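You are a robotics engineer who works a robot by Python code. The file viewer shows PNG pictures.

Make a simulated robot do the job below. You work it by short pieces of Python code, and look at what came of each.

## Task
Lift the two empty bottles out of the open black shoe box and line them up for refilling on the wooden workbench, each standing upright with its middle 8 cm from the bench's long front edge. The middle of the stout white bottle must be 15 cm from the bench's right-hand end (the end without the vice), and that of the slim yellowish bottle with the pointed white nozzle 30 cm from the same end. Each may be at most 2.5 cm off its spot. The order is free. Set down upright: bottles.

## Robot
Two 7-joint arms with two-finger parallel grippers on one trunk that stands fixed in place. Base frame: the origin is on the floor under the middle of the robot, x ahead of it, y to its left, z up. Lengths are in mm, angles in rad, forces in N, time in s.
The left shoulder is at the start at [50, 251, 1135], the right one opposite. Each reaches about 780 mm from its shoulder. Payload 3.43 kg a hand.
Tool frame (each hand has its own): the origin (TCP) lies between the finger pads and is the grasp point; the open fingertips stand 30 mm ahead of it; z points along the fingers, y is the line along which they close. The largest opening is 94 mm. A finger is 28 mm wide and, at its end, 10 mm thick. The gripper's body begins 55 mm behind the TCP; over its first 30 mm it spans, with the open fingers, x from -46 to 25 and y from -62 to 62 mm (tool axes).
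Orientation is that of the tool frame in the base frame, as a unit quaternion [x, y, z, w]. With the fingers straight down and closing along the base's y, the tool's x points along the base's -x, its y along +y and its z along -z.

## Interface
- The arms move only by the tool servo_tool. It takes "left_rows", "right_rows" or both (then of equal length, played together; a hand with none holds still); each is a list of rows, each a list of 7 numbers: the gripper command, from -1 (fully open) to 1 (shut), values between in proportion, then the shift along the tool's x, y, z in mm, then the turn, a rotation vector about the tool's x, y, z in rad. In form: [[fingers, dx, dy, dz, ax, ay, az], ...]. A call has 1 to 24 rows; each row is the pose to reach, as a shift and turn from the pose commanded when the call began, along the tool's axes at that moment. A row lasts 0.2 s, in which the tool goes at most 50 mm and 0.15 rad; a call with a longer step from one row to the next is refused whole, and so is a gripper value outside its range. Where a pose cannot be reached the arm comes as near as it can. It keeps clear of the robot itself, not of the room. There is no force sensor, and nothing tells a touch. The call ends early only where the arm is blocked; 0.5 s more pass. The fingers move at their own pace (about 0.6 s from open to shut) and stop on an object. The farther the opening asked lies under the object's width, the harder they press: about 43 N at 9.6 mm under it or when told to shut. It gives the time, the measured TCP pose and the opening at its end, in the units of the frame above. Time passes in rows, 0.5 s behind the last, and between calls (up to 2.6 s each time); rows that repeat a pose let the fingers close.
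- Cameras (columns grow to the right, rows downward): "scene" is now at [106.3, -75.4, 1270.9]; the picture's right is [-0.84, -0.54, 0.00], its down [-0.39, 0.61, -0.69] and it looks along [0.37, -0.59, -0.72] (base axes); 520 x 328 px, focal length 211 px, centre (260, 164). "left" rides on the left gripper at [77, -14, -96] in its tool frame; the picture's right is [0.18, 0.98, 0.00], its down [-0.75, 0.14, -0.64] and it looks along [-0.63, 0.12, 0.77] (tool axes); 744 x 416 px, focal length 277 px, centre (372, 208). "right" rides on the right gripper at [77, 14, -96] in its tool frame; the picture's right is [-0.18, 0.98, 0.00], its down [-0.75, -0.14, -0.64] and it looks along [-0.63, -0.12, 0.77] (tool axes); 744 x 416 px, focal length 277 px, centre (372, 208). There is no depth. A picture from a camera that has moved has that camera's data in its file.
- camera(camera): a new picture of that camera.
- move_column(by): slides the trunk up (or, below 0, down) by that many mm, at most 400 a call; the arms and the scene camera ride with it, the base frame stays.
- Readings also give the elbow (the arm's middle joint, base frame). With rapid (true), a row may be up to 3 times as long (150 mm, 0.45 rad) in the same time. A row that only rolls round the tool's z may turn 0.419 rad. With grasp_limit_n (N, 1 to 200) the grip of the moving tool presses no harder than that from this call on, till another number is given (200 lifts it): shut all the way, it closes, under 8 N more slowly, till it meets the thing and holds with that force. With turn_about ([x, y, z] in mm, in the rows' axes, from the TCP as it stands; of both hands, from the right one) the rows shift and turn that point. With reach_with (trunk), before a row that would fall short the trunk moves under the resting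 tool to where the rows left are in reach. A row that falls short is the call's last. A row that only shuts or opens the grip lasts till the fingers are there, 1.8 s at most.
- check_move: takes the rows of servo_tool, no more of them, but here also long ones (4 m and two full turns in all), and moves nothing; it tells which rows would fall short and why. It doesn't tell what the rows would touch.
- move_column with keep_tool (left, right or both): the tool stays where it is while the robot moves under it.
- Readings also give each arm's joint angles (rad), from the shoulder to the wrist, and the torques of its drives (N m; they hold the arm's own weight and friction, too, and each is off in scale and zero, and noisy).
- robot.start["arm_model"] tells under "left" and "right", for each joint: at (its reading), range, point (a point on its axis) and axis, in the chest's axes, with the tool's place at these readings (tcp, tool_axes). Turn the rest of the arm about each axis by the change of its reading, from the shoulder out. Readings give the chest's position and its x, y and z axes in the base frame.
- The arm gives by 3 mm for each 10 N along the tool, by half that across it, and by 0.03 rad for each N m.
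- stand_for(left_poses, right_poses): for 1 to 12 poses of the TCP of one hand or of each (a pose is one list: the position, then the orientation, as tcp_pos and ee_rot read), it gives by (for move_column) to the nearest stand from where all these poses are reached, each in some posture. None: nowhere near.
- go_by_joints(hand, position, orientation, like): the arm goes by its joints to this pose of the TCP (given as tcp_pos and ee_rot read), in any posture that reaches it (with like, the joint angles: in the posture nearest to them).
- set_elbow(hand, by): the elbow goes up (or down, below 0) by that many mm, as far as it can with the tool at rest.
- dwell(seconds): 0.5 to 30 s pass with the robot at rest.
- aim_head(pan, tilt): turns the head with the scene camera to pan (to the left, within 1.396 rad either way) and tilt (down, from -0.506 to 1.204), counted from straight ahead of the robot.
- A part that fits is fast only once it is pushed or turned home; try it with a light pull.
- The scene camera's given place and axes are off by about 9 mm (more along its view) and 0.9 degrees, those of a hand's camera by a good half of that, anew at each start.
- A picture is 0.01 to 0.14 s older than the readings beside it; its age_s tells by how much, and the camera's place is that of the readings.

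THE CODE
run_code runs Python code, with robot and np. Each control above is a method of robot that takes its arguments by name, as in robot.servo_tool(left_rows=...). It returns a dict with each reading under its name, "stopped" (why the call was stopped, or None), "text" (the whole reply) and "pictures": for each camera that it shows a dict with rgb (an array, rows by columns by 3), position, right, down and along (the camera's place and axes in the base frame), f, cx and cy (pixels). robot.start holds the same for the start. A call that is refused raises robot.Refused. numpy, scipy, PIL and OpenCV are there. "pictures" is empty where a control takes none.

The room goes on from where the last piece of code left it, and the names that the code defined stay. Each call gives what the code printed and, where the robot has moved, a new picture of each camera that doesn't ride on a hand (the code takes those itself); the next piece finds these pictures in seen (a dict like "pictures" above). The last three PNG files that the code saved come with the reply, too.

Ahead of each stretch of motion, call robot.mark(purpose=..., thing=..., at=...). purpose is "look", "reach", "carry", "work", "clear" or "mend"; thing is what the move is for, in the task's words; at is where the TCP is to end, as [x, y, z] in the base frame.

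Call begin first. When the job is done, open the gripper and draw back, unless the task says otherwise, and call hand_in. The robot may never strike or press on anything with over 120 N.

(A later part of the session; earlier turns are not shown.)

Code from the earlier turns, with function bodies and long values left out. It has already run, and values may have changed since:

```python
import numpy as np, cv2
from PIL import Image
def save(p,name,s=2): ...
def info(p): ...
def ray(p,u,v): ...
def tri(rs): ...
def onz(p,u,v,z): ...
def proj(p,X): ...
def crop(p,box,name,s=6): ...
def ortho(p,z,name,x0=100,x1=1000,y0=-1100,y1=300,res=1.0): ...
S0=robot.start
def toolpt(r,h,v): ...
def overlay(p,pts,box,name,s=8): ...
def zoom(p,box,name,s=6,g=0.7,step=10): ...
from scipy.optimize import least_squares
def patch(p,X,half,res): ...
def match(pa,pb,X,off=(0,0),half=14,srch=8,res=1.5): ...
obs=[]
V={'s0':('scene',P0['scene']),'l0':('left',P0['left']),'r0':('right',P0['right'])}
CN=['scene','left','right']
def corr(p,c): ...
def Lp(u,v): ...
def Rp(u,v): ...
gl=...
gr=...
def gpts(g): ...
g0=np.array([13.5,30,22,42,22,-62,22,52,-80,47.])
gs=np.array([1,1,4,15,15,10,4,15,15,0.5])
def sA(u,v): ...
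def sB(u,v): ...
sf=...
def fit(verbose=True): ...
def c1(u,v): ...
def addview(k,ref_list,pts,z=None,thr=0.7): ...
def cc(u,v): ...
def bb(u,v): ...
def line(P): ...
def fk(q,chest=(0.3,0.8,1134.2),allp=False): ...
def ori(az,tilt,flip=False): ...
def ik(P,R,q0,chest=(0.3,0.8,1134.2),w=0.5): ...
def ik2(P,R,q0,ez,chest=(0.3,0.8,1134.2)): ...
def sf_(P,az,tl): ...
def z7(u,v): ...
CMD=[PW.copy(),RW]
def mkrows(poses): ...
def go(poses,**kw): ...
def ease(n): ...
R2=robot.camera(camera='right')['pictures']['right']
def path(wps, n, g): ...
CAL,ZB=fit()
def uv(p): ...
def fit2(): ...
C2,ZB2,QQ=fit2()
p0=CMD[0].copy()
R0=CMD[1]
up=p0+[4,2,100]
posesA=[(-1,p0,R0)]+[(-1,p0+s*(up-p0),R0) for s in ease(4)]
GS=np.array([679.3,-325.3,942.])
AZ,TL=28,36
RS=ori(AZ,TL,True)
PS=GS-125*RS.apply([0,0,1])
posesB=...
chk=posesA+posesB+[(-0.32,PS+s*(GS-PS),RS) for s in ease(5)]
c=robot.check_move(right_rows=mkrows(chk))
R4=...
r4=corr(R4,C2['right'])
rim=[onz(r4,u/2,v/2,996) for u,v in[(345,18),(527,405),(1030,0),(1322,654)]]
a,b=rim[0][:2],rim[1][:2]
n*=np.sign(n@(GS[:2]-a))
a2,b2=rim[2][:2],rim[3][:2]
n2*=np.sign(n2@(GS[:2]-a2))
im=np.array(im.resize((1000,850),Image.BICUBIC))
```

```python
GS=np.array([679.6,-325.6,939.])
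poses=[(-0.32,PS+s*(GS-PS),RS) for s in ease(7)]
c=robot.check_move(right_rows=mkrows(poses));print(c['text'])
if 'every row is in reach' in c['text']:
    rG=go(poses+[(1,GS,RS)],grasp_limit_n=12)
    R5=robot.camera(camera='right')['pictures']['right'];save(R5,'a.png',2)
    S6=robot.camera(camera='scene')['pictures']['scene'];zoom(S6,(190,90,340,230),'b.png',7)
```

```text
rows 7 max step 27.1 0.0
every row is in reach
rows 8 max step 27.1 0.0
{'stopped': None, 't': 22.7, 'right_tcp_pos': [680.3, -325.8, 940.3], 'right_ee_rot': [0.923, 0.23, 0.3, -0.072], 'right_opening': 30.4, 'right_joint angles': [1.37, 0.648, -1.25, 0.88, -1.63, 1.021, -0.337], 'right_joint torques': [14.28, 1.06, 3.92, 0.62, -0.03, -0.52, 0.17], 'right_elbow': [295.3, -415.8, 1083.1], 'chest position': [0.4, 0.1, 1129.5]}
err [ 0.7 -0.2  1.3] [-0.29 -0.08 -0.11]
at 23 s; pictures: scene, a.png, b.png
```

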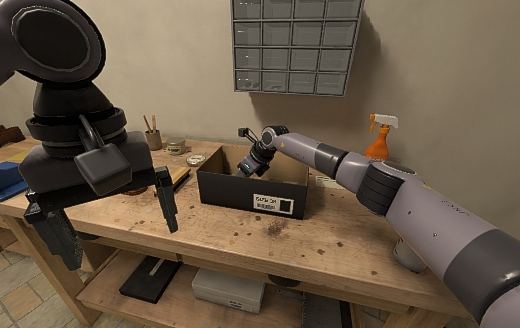

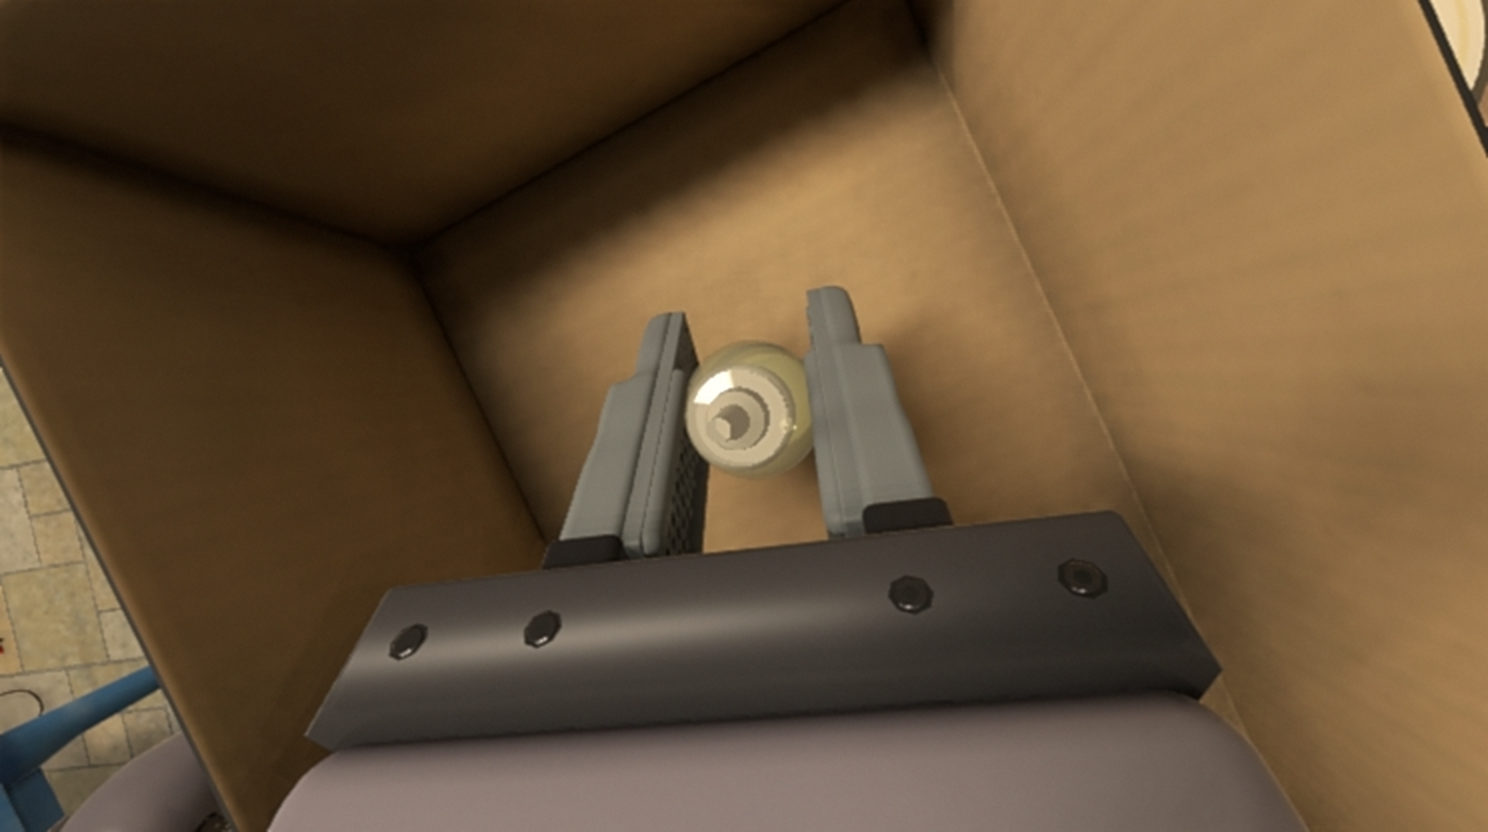

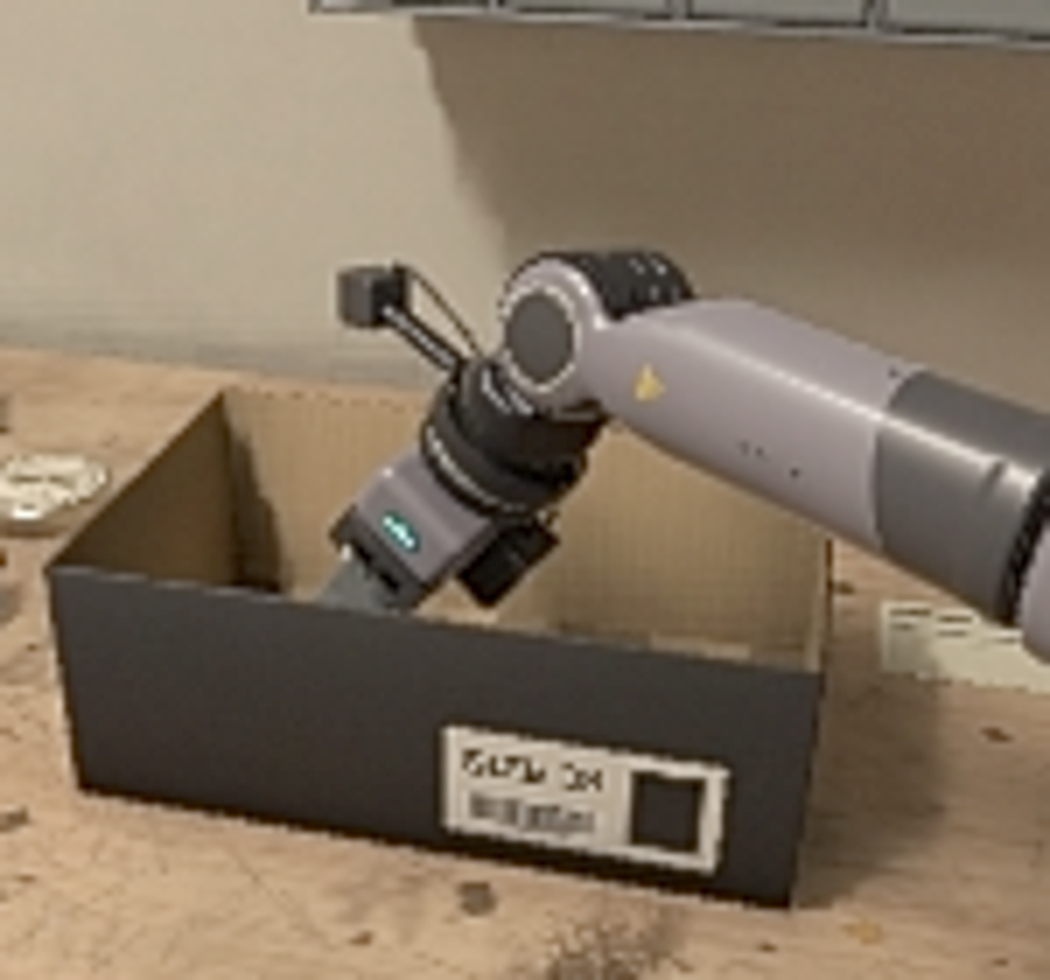

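```python
TS2=np.array([354.5,-421.5]);zS=936.0;AZ2=-18
wps=[(0,*GS,28,36),(2.5,672,-331,1000,28,36),(5,645,-346,1068,26,36),(7,590,-364,1090,19,36),(10,480,-392,1085,3,36),(13,382,-414,1052,-14,36),(15,357,-421,1000,AZ2,36),(17,*TS2,957,AZ2,36),(20,*TS2,zS,AZ2,36)]
posesD=path(wps,20,1)
for g,p,R in posesD:print(p.round(),end=' ')
c=robot.check_move(right_rows=mkrows(posesD));print(c['text'])
if 'every row is in reach' in c['text']:
    robot.mark(purpose='carry',thing='slim yellowish bottle',at=[*map(float,TS2),zS])
    r=go(posesD)
    R6=robot.camera(camera='right')['pictures']['right'];save(R6,'a.png',2)
    S7=robot.camera(camera='scene')['pictures']['scene'];zoom(S7,(280,150,480,300),'b.png',7)
```

```text
[ 678. -327.  954.] [ 674. -329.  985.] [ 669. -333. 1014.] [ 659. -339. 1045.] [ 645. -346. 1068.] [ 621. -355. 1083.] [ 590. -364. 1090.] [ 555. -374. 1089.] [ 517. -383. 1088.] [ 480. -392. 1085.] [ 443. -400. 1079.] [ 408. -408. 1067.] [ 382. -414. 1052.] [ 366. -419. 1028.] [ 357. -421. 1000.] [ 355. -421.  975.] [ 354. -422.  957.] [ 354. -422.  947.] [ 354. -422.  939.] [ 354. -422.  936.] rows 20 max step 39.6 0.11
every row is in reach
rows 20 max step 39.6 0.11
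{'stopped': None, 't': 27.2, 'right_tcp_pos': [353.2, -421.3, 936.1], 'right_ee_rot': [0.939, -0.149, 0.306, 0.048], 'right_opening': 30.3, 'right_joint angles': [1.314, 1.77, -1.504, 2.426, -2.258, 1.101, 1.168], 'right_joint torques': [3.72, 2.21, 4.31, -0.2, -0.48, -0.2, 0.11], 'right_elbow': [11.0, -545.1, 1138.0], 'chest position': [-2.2, 0.3, 1125.7]}
err [-1.3  0.2  0.1] [ 0.03 -0.1  -0.01]
at 27 s; pictures: scene, a.png, b.png
```

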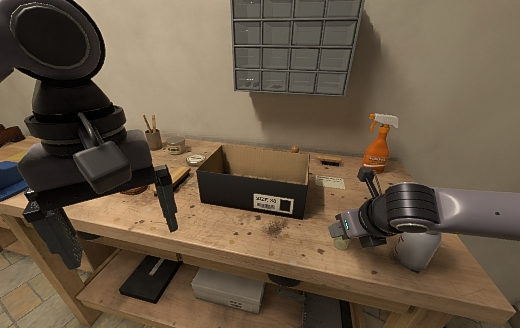

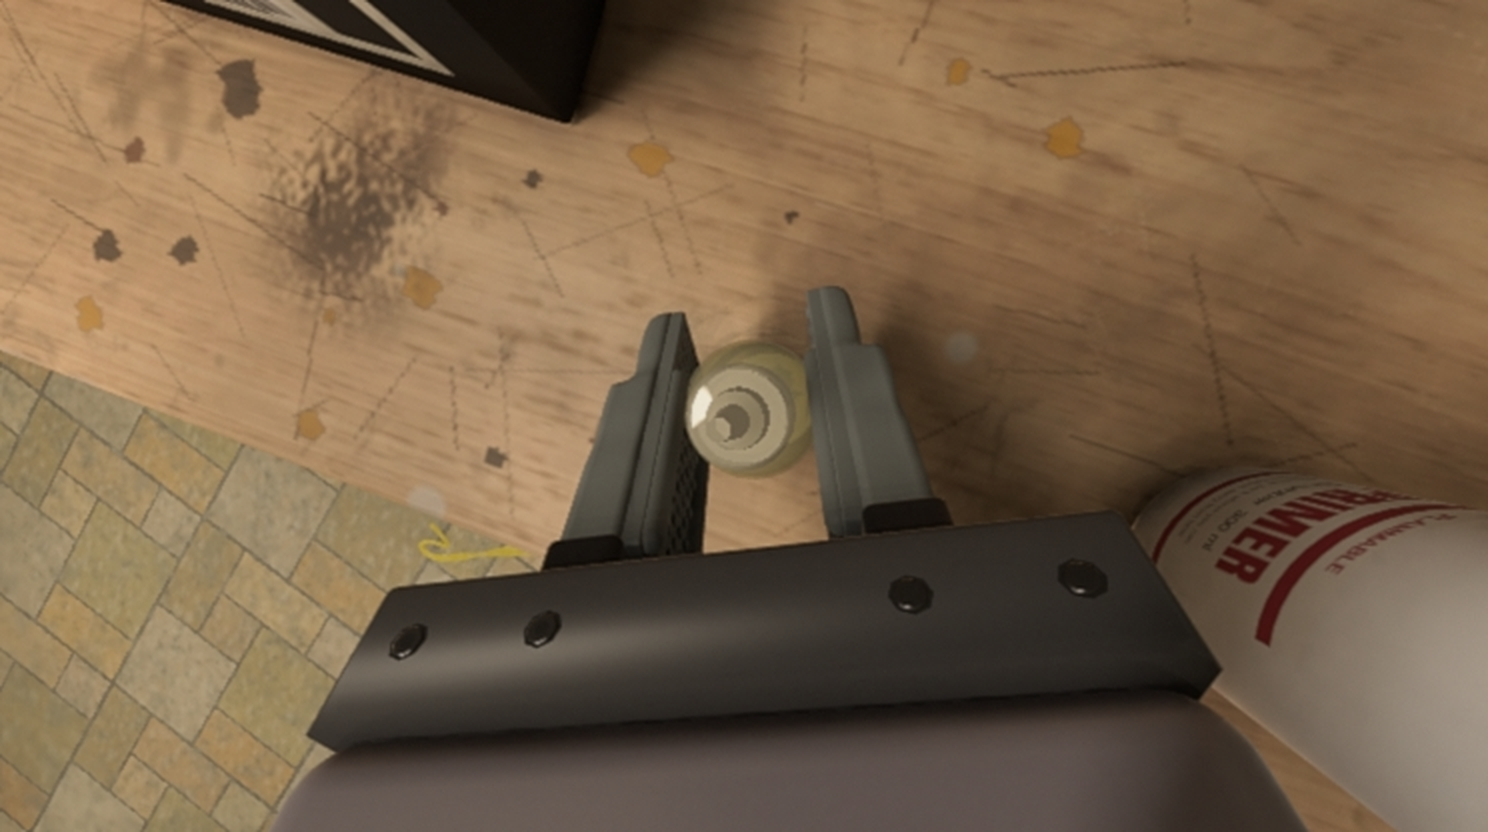

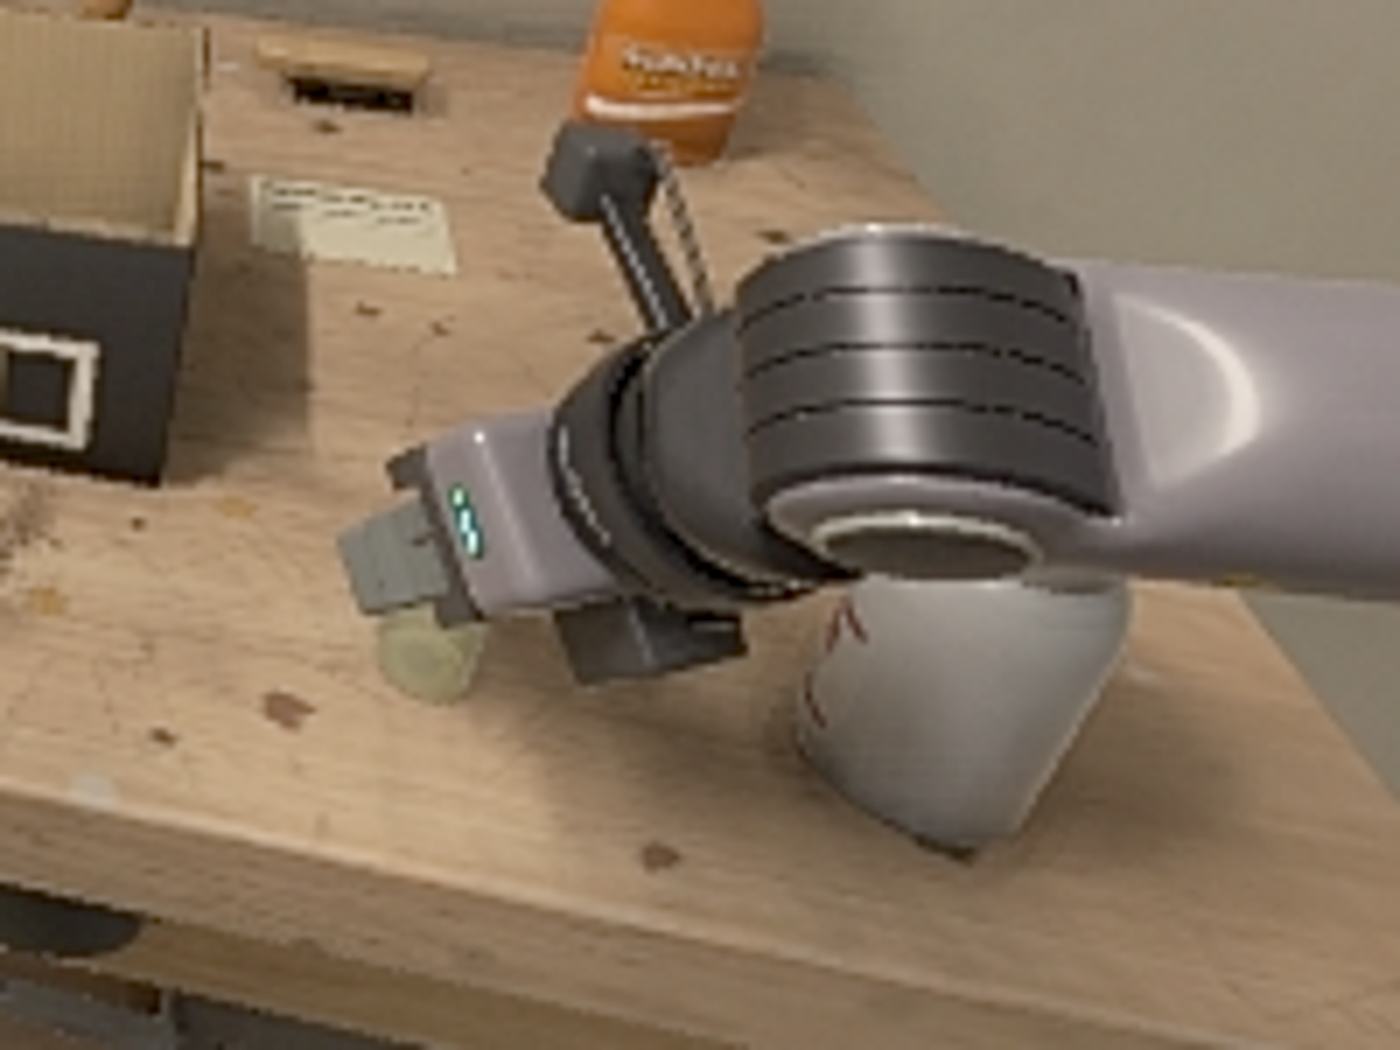

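```python
CAL=C2;ZB=ZB2
obs[:]=[o for o in obs if not(o[0]=='free' and np.allclose(o[1].get('r2',[0,0]),[249,48.5]))]
V['r6']=('right',R6);V['r4']=('right',R4);V['s7']=('scene',S7)
addview('r6',['r0','r3','s1','l0'],[(540,-300),(502,-250),(544,-250),(423,-264),(480,-318),(446,-329),(444,-421),(380,-325),(344,-483),(519,-221),(502,-199),(405,-454),(386,-537),(420,-518)],thr=0.85)
addview('r4',['r1','l0','r2','s1'],[(643,-600),(640,-96),(648,-43),(648,-80),(689,-20),(519,-221),(502,-199),(645,-688),(508,-568)],thr=0.85)
addview('s7',['s1','r0'],[(367,-367),(380,-325),(269,-425),(446,-329),(502,-250),(540,-300),(437,-645)],thr=0.9)
obs.append(('free',{'r4':np.array([765/2,250/2]),'r2':np.array([249,48.5]),'r1':np.array(z7(493,160))}))
C3,ZB3,QQ=fit2()
zoom(R6,(320,150,440,260),'a.png',8,0.9);zoom(R5,(320,150,440,260),'b.png',8,0.9);zoom(S7,(322,225,362,260),'c.png',24,1.0)
```

```text
r6 r0 [ 540. -300.] [-3.2 -1. ] 0.91
r6 s1 [ 540. -300.] [-3.2 -0.5] 0.9
r6 l0 [ 540. -300.] [-2.  -2.1] 0.93
r6 r0 [ 502. -250.] [-2.7 -1.9] 0.97
r6 s1 [ 502. -250.] [-2.6 -1.2] 0.96
r6 l0 [ 502. -250.] [-1.6 -2.7] 0.99
r6 r0 [ 544. -250.] [-3.3 -1.9] 0.97
r6 s1 [ 544. -250.] [-2.9 -1.2] 0.95
r6 l0 [ 544. -250.] [-1.8 -2.6] 0.97
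r6 r0 [ 480. -318.] [-2.5 -1.4] 0.91
r6 s1 [ 480. -318.] [-2.7 -1.2] 0.88
r6 l0 [ 480. -318.] [-1.7 -2.9] 0.93
r6 r0 [ 446. -329.] [-2.3 -1.5] 0.9
r6 s1 [ 446. -329.] [-2.3 -0.8] 0.88
r6 l0 [ 446. -329.] [-1.7 -2.5] 0.91
r6 r0 [ 380. -325.] [-1.3 -1.3] 0.98
r6 r3 [ 380. -325.] [-2.5 -4. ] 0.97
r6 s1 [ 380. -325.] [-1.5 -0.5] 0.96
r6 s1 [ 519. -221.] [-3.  -1.6] 0.98
r6 l0 [ 519. -221.] [-1.7 -2.9] 0.99
r6 s1 [ 502. -199.] [-2.6 -1.7] 0.9
r6 l0 [ 502. -199.] [-1.7 -3. ] 0.95
r6 r0 [ 405. -454.] [-1.3  0.2] 0.91
r6 r3 [ 405. -454.] [-2.9 -1.5] 0.91
r6 s1 [ 386. -537.] [-1.5  1.9] 0.9
r4 r1 [640. -96.] [-0.8  0.1] 0.97
r4 l0 [640. -96.] [ 1.  -0.9] 0.96
r4 r1 [648. -43.] [-0.9  0.3] 0.9
r4 r1 [648. -80.] [-0.8  0.1] 0.98
r4 l0 [648. -80.] [ 1.  -0.9] 0.97
r4 r1 [689. -20.] [-0.9 -0.2] 0.97
r4 l0 [689. -20.] [ 1.4 -1.1] 0.97
r4 s1 [689. -20.] [-0.1 -0.4] 0.97
r4 l0 [ 519. -221.] [ 0.4 -1.2] 0.86
r4 l0 [ 502. -199.] [ 0.4 -0.7] 0.92
r4 s1 [ 502. -199.] [-0.5  0.6] 0.9
s7 s1 [ 367. -367.] [-0.1 -0.2] 0.99
s7 r0 [ 367. -367.] [ 0.2 -0.9] 0.98
s7 s1 [ 380. -325.] [-0.1  0.1] 0.98
s7 r0 [ 380. -325.] [ 0.2 -0.6] 0.96
s7 s1 [ 269. -425.] [ 0.  -0.2] 0.98
s7 r0 [ 269. -425.] [ 0.4 -1.1] 0.97
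s7 s1 [ 502. -250.] [0.3 0.2] 0.98
s7 r0 [ 502. -250.] [ 0.1 -0.5] 0.98
zb 878.8 rms 0.29 g [ 13.3  29.1  23.3  39.6  21.7 -63.5  22.4  47.3 -73.6  47.8]
scene [-0.1 -7.3 11. ] [ 0.33  0.84 -0.5 ]
left [1.1 1.5 5.3] [-0.18  0.63  0.12]
right [-0.6 -2.1 -3.1] [ 0.21 -0.66 -0.23]
s0 shift [-0.1  0.1  0. ] [-0.01  0.02  0.01] height over bench 389.3
l0 shift [-0.2 -0.1 -0.9] [ 0.    0.07 -0.02] height over bench 323.4
r0 shift [-0.5 -0.3  0.3] [-0.02  0.1   0.13] height over bench 397.3
s1 shift [ 0.2 -0.1 -0.1] [ 0.01  0.   -0.01] height over bench 422.8
r1 shift [0.6 0.1 1. ] [-0.05  0.04  0.13] height over bench 341.6
s2 shift [0. 0. 0.] [ 0. -0. -0.] height over bench 420.4
r3 shift [0.2 1.  2.3] [ 0.07 -0.02  0.02] height over bench 201.2
r2 shift [-0.8  1.4  0.8] [-0.   -0.1  -0.37] height over bench 203.8
r6 shift [-1.   0.1 -1.8] [ 0.05 -0.07 -0.05] height over bench 183.3
r4 shift [0.3 0.  0.4] [-0.09 -0.01  0.05] height over bench 289.6
s7 shift [0.  0.  0.1] [ 0.01 -0.01 -0.01] height over bench 414.5
(array([ 600.01085234, -533.52496185,  879.74526306]), [0.1, 0.1])
(array([ 678.5584654 , -324.13074025,  991.40787333]), [0.7, 0.7, 0.1])
(array([ 677.41124601, -328.31552072,  897.13501127]), [0.5, 0.5, 1.0])
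at 27 s; pictures: a.png, b.png, c.png
```

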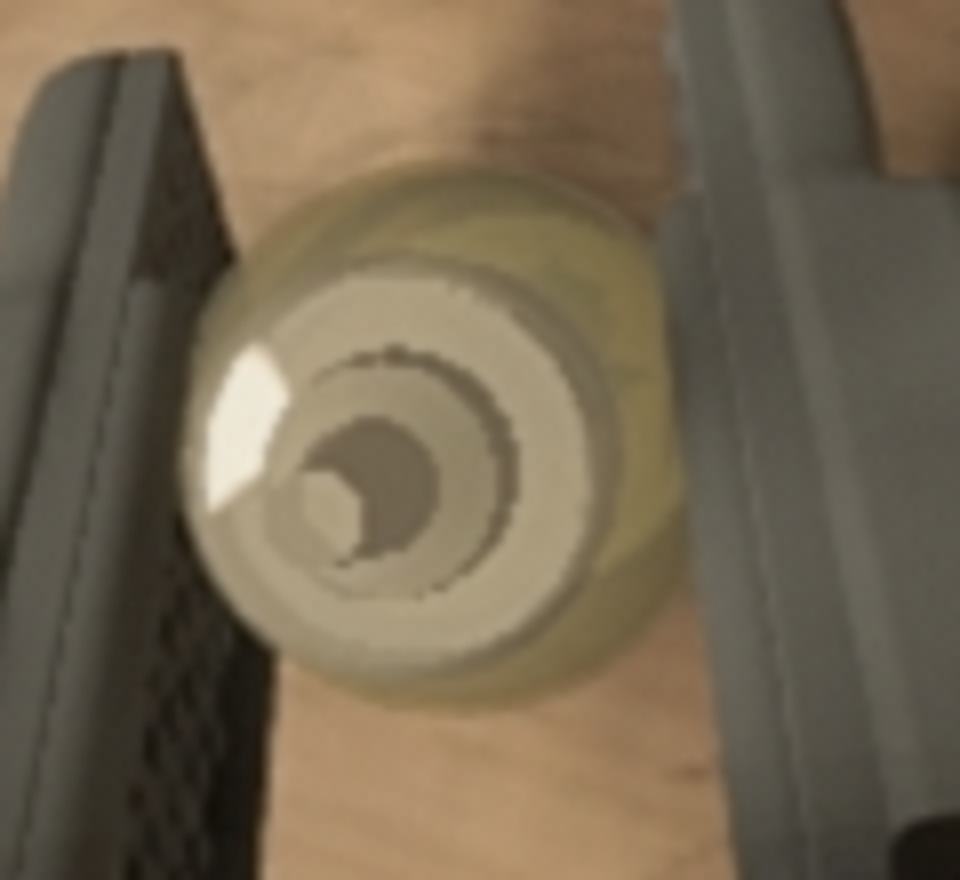

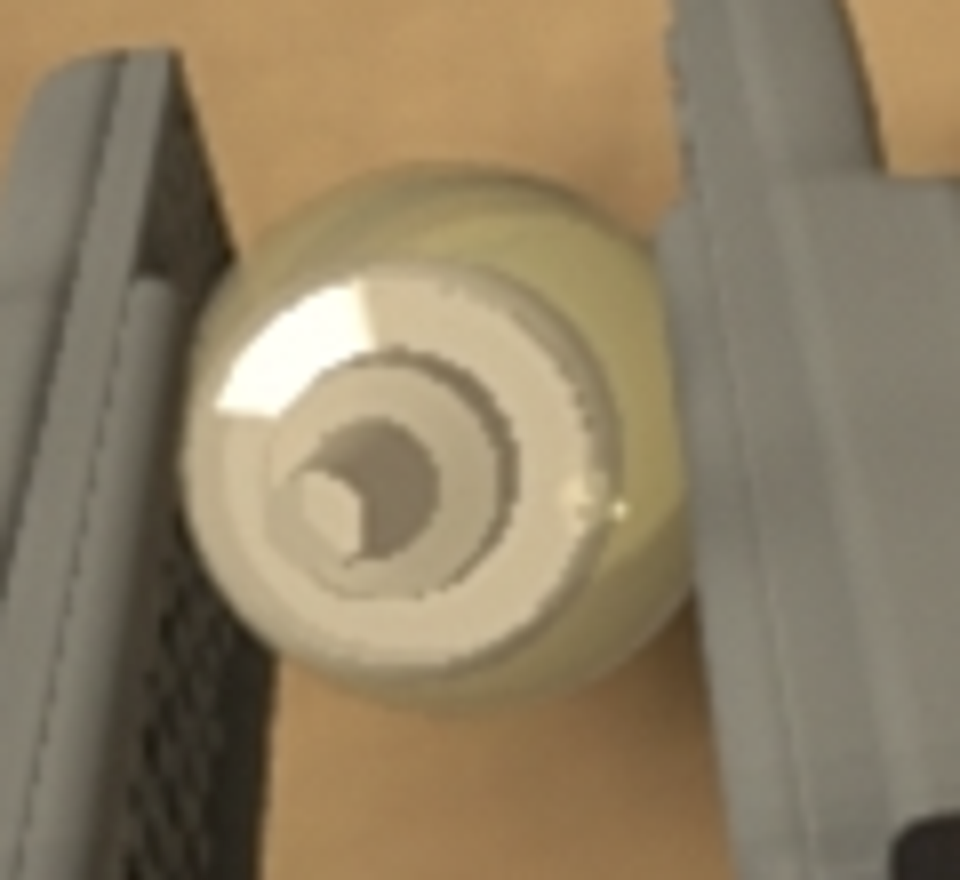

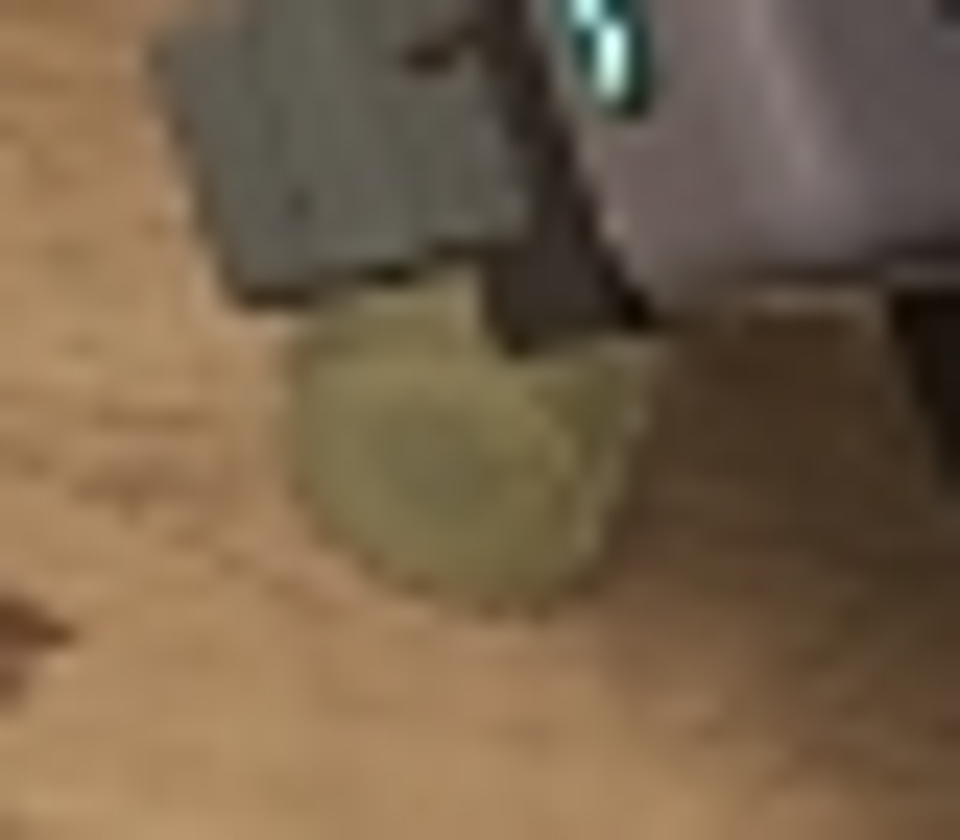

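```python
q6=QQ['r6'];s7=QQ['s7']
tipz=991.4-(rG['right_tcp_pos'][2]+0.4-(r['right_tcp_pos'][2]-1.8))
ax=onz(q6,320+320/8,150+512/8,tipz);ax2=onz(q6,320+400/8,150+470/8,tipz-23);print(ax,ax2)
im=Image.fromarray(np.asarray(S7['rgb']).astype(np.uint8)).crop((322,225,362,260));im=np.array(im.resize((960,840),Image.BICUBIC))
for z,col in[(ZB3,(255,0,0)),(ZB3+5,(0,255,255))]:
    for t in np.linspace(0,2*np.pi,50):
        u,v=proj(s7,[ax2[0]+15.5*np.cos(t),ax2[1]+15.5*np.sin(t),z]);cv2.circle(im,(int((u-322)*24),int((v-225)*24)),3,col,-1)
Image.fromarray(im).save('a.png')
fe=[onz(QQ['r3'],u/2,v/2,ZB3) for u,v in[(5,470),(480,485),(1128,504)]]+[onz(q6,u/2,v/2,ZB3) for u,v in[(0,350),(545,548)]];re=[onz(QQ['r3'],u/2,v/2,ZB3) for u,v in[(1128,504),(1215,255),(1298,0)]]
m1,U=line(fe);m2,W=line(re)
t=np.linalg.solve(np.array([U,-W]).T,m2-m1);C1=m1+t[0]*U;print('corner',C1.round(1),'slim',uv(ax2))
```

```text
[ 355.0379107  -422.74204026  985.        ] [ 354.94114874 -422.54670191  962.        ]
44.99 [ 0.8  1.   0.6  0.8 -3.1]
-44.84 [ 0.3 -0.6  0.4]
corner [  86.2 -579.1] slim [300.5  79.3]
at 27 s; pictures: a.png
```

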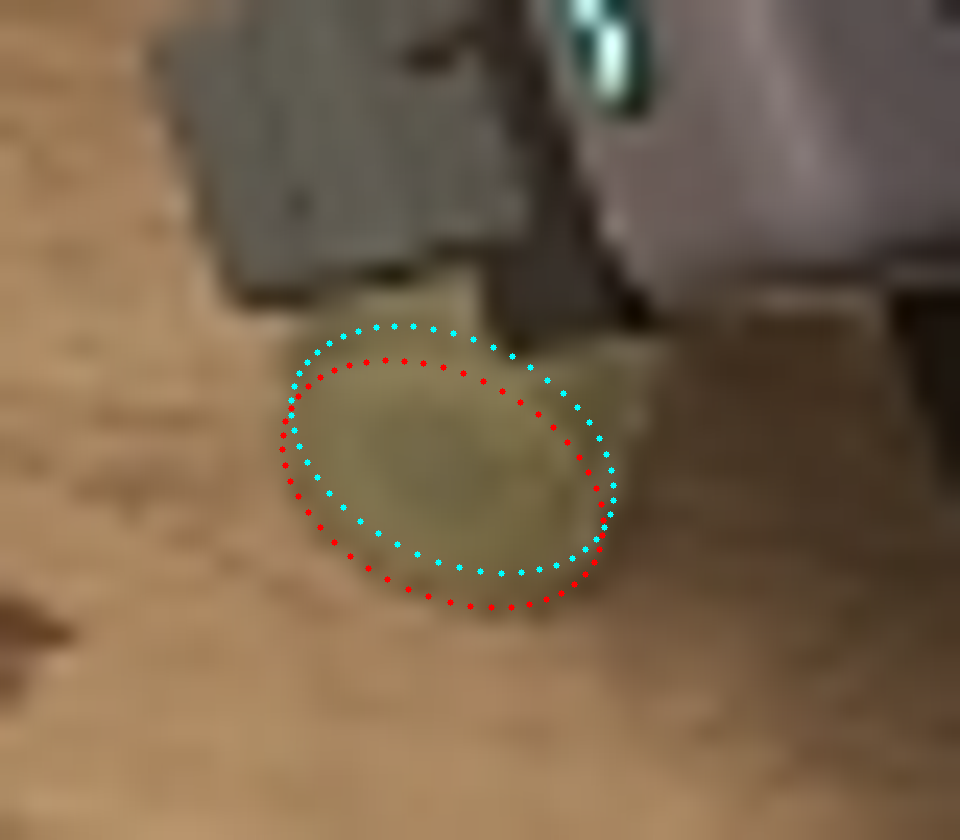

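```python
p0=CMD[0].copy();R0=CMD[1];up=p0+[0,0,145]
posesE=[(-1,p0,R0)]+[(-1,p0+s*(up-p0),R0) for s in ease(6)]
c=robot.check_move(right_rows=mkrows(posesE));print(c['text'])
if 'every row is in reach' in c['text']:
    robot.mark(purpose='clear',thing='slim yellowish bottle',at=up.tolist())
    r=go(posesE)
    R7=robot.camera(camera='right')['pictures']['right'];save(R7,'a.png',2)
    S8=robot.camera(camera='scene')['pictures']['scene'];save(S8,'b.png',3)
```

```text
rows 7 max step 34.9 0.0
every row is in reach
rows 7 max step 34.9 0.0
{'stopped': None, 't': 29.8, 'right_tcp_pos': [354.8, -424.0, 1082.1], 'right_ee_rot': [0.939, -0.149, 0.306, 0.048], 'right_opening': 93.7, 'right_joint angles': [1.532, 1.702, -1.063, 2.344, -1.751, 1.534, 0.937], 'right_joint torques': [4.38, -0.17, 4.05, -2.42, -0.56, -0.36, 0.19], 'right_elbow': [28.8, -549.6, 1139.4], 'chest position': [-2.2, 0.3, 1125.7]}
err [ 0.3 -2.5  1.1] [ 0.03 -0.1  -0.01]
at 30 s; pictures: scene, a.png, b.png
```

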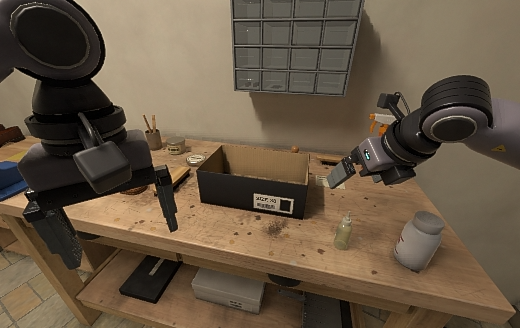

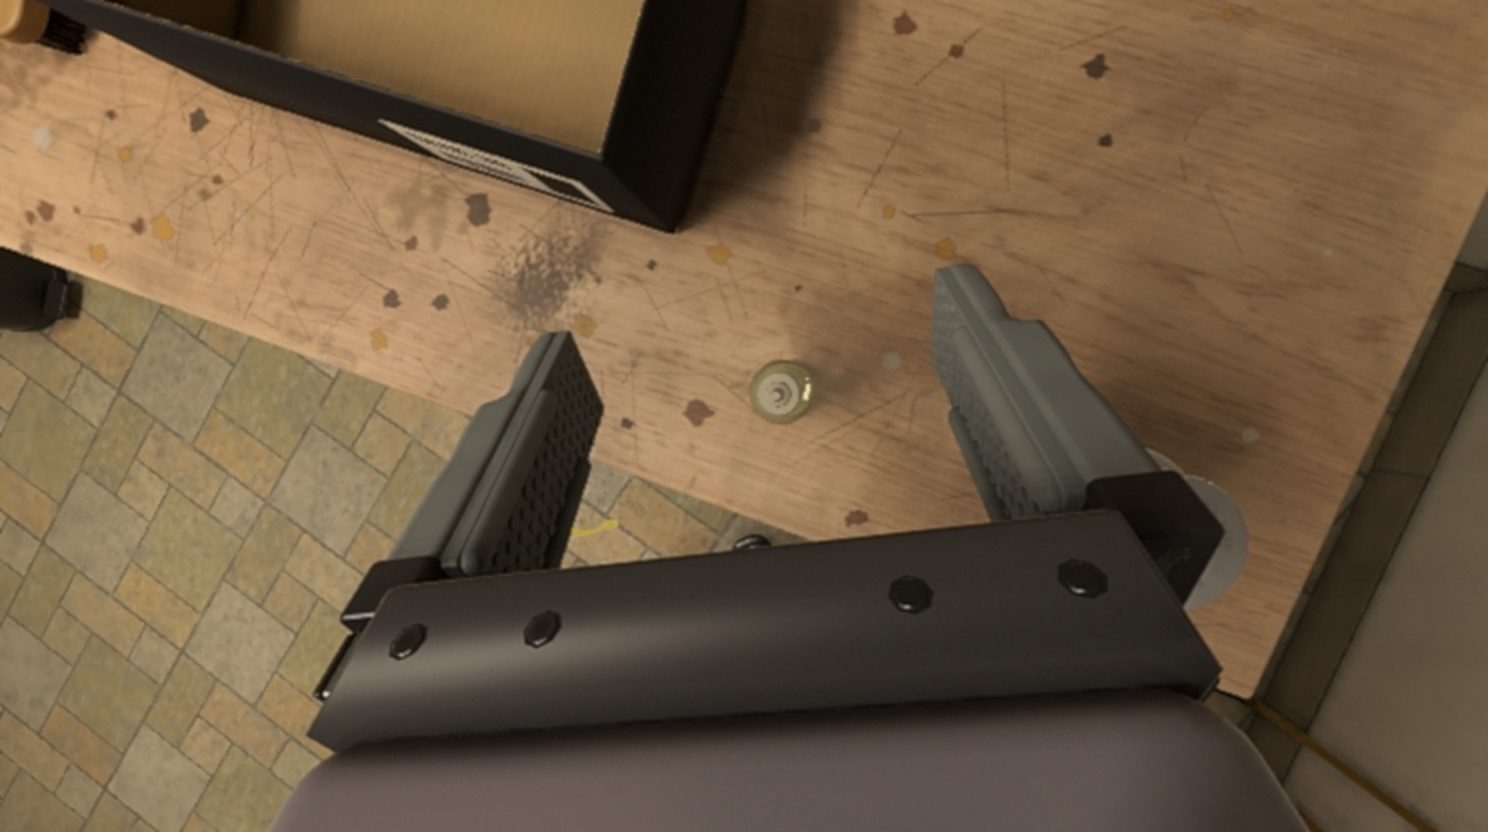

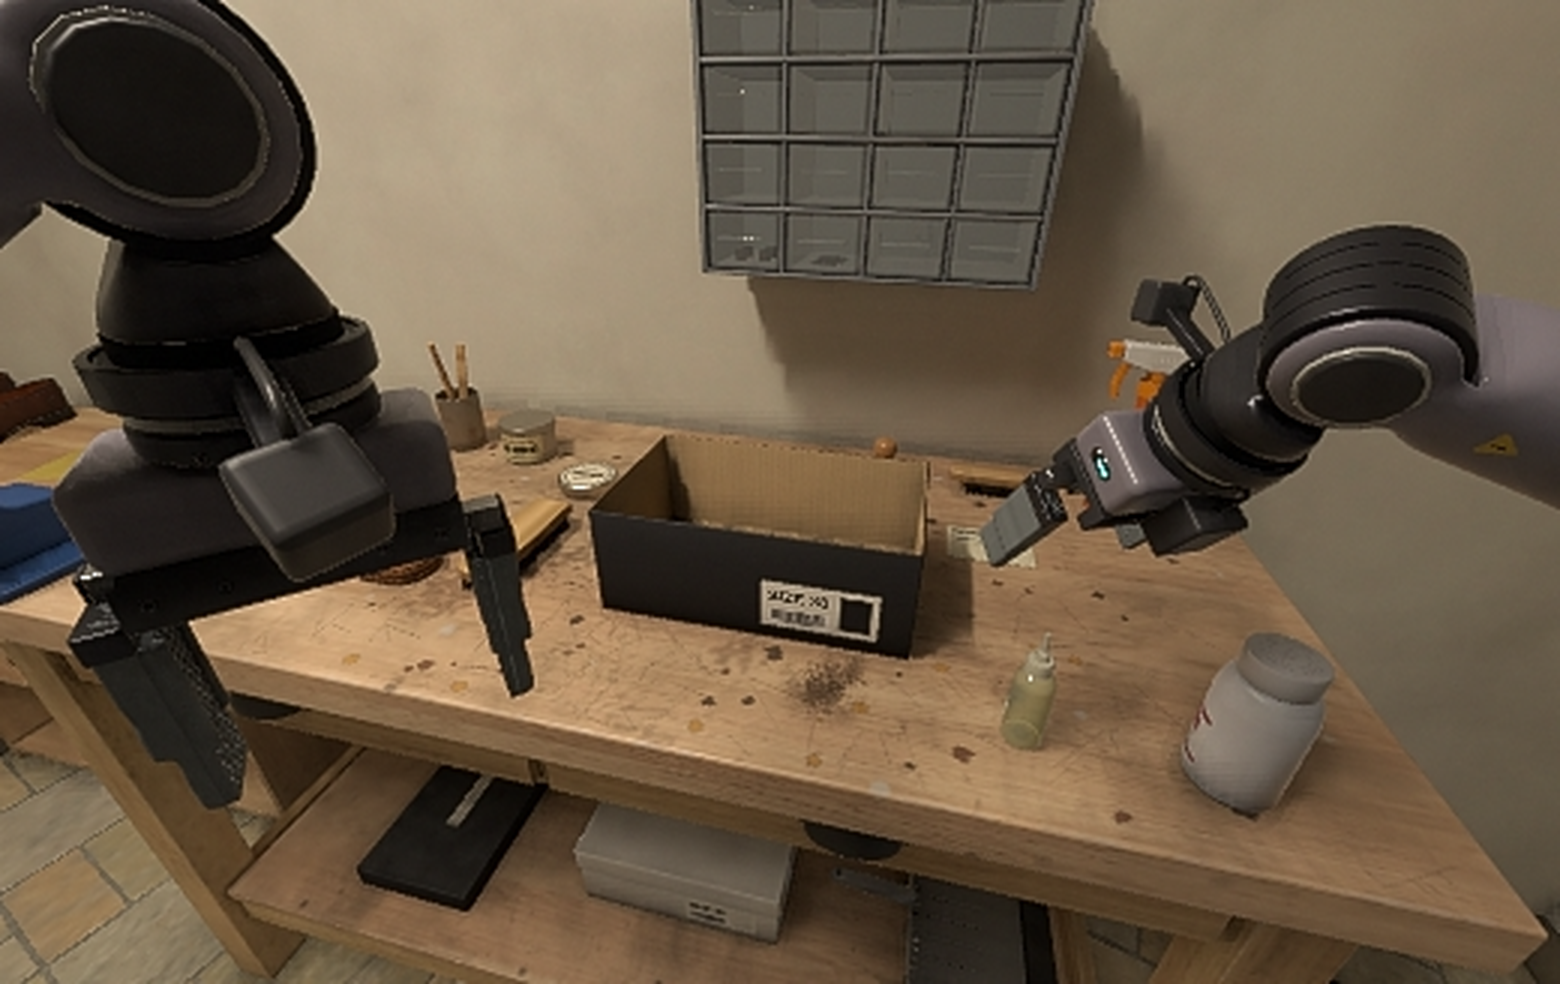

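```python
r7=corr(R7,C3['right']);s8=corr(S8,C3['scene'])
fe=[onz(r7,u/2,v/2,ZB3) for u,v in[(80,277),(470,414),(810,538),(1250,699)]];re=[onz(r7,u/2,v/2,ZB3) for u,v in[(1250,699),(1375,430),(1486,190)]]
m1,U=line(fe);m2,W=line(re);t=np.linalg.solve(np.array([U,-W]).T,m2-m1);C1=m1+t[0]*U
print('hand camera: corner',C1.round(1),'slim',uv(onz(r7,782/2,391/2,945)))
fe=[onz(s8,u/3,v/3,ZB3) for u,v in[(1545,937),(880,798),(300,679)]];re=[onz(s8,u/3,v/3,ZB3) for u,v in[(1545,937),(1400,745),(1290,600)]]
m1,U=line(fe);m2,W=line(re);t=np.linalg.solve(np.array([U,-W]).T,m2-m1);C1=m1+t[0]*U
print('scene: corner',C1.round(1),'white',uv(onz(s8,1288/3,657/3,1000)),'slim',uv(onz(s8,1023/3,733/3,ZB3)))
print('box corner',onz(r7,675/2,231/2,ZB3).round(),onz(s8,604/3,607/3,ZB3).round())
```

```text
45.18 [ 1.  -1.3 -0.5  0.8]
-44.81 [ 0.  -0.1  0. ]
hand camera: corner [  86.5 -579.6] slim [299.8  81.5]
45.25 [ 0.4 -0.6  0.3]
-45.65 [ 0.1 -0.1  0.1]
scene: corner [  86.  -573.2] white [149.7  79.1] slim [296.1  87.2]
box corner [ 469. -405.  879.] [ 688. -186.  879.]
at 30 s; pictures: none, as the robot has not moved
```

Request:
hand_in()

```text
Handed in.
```

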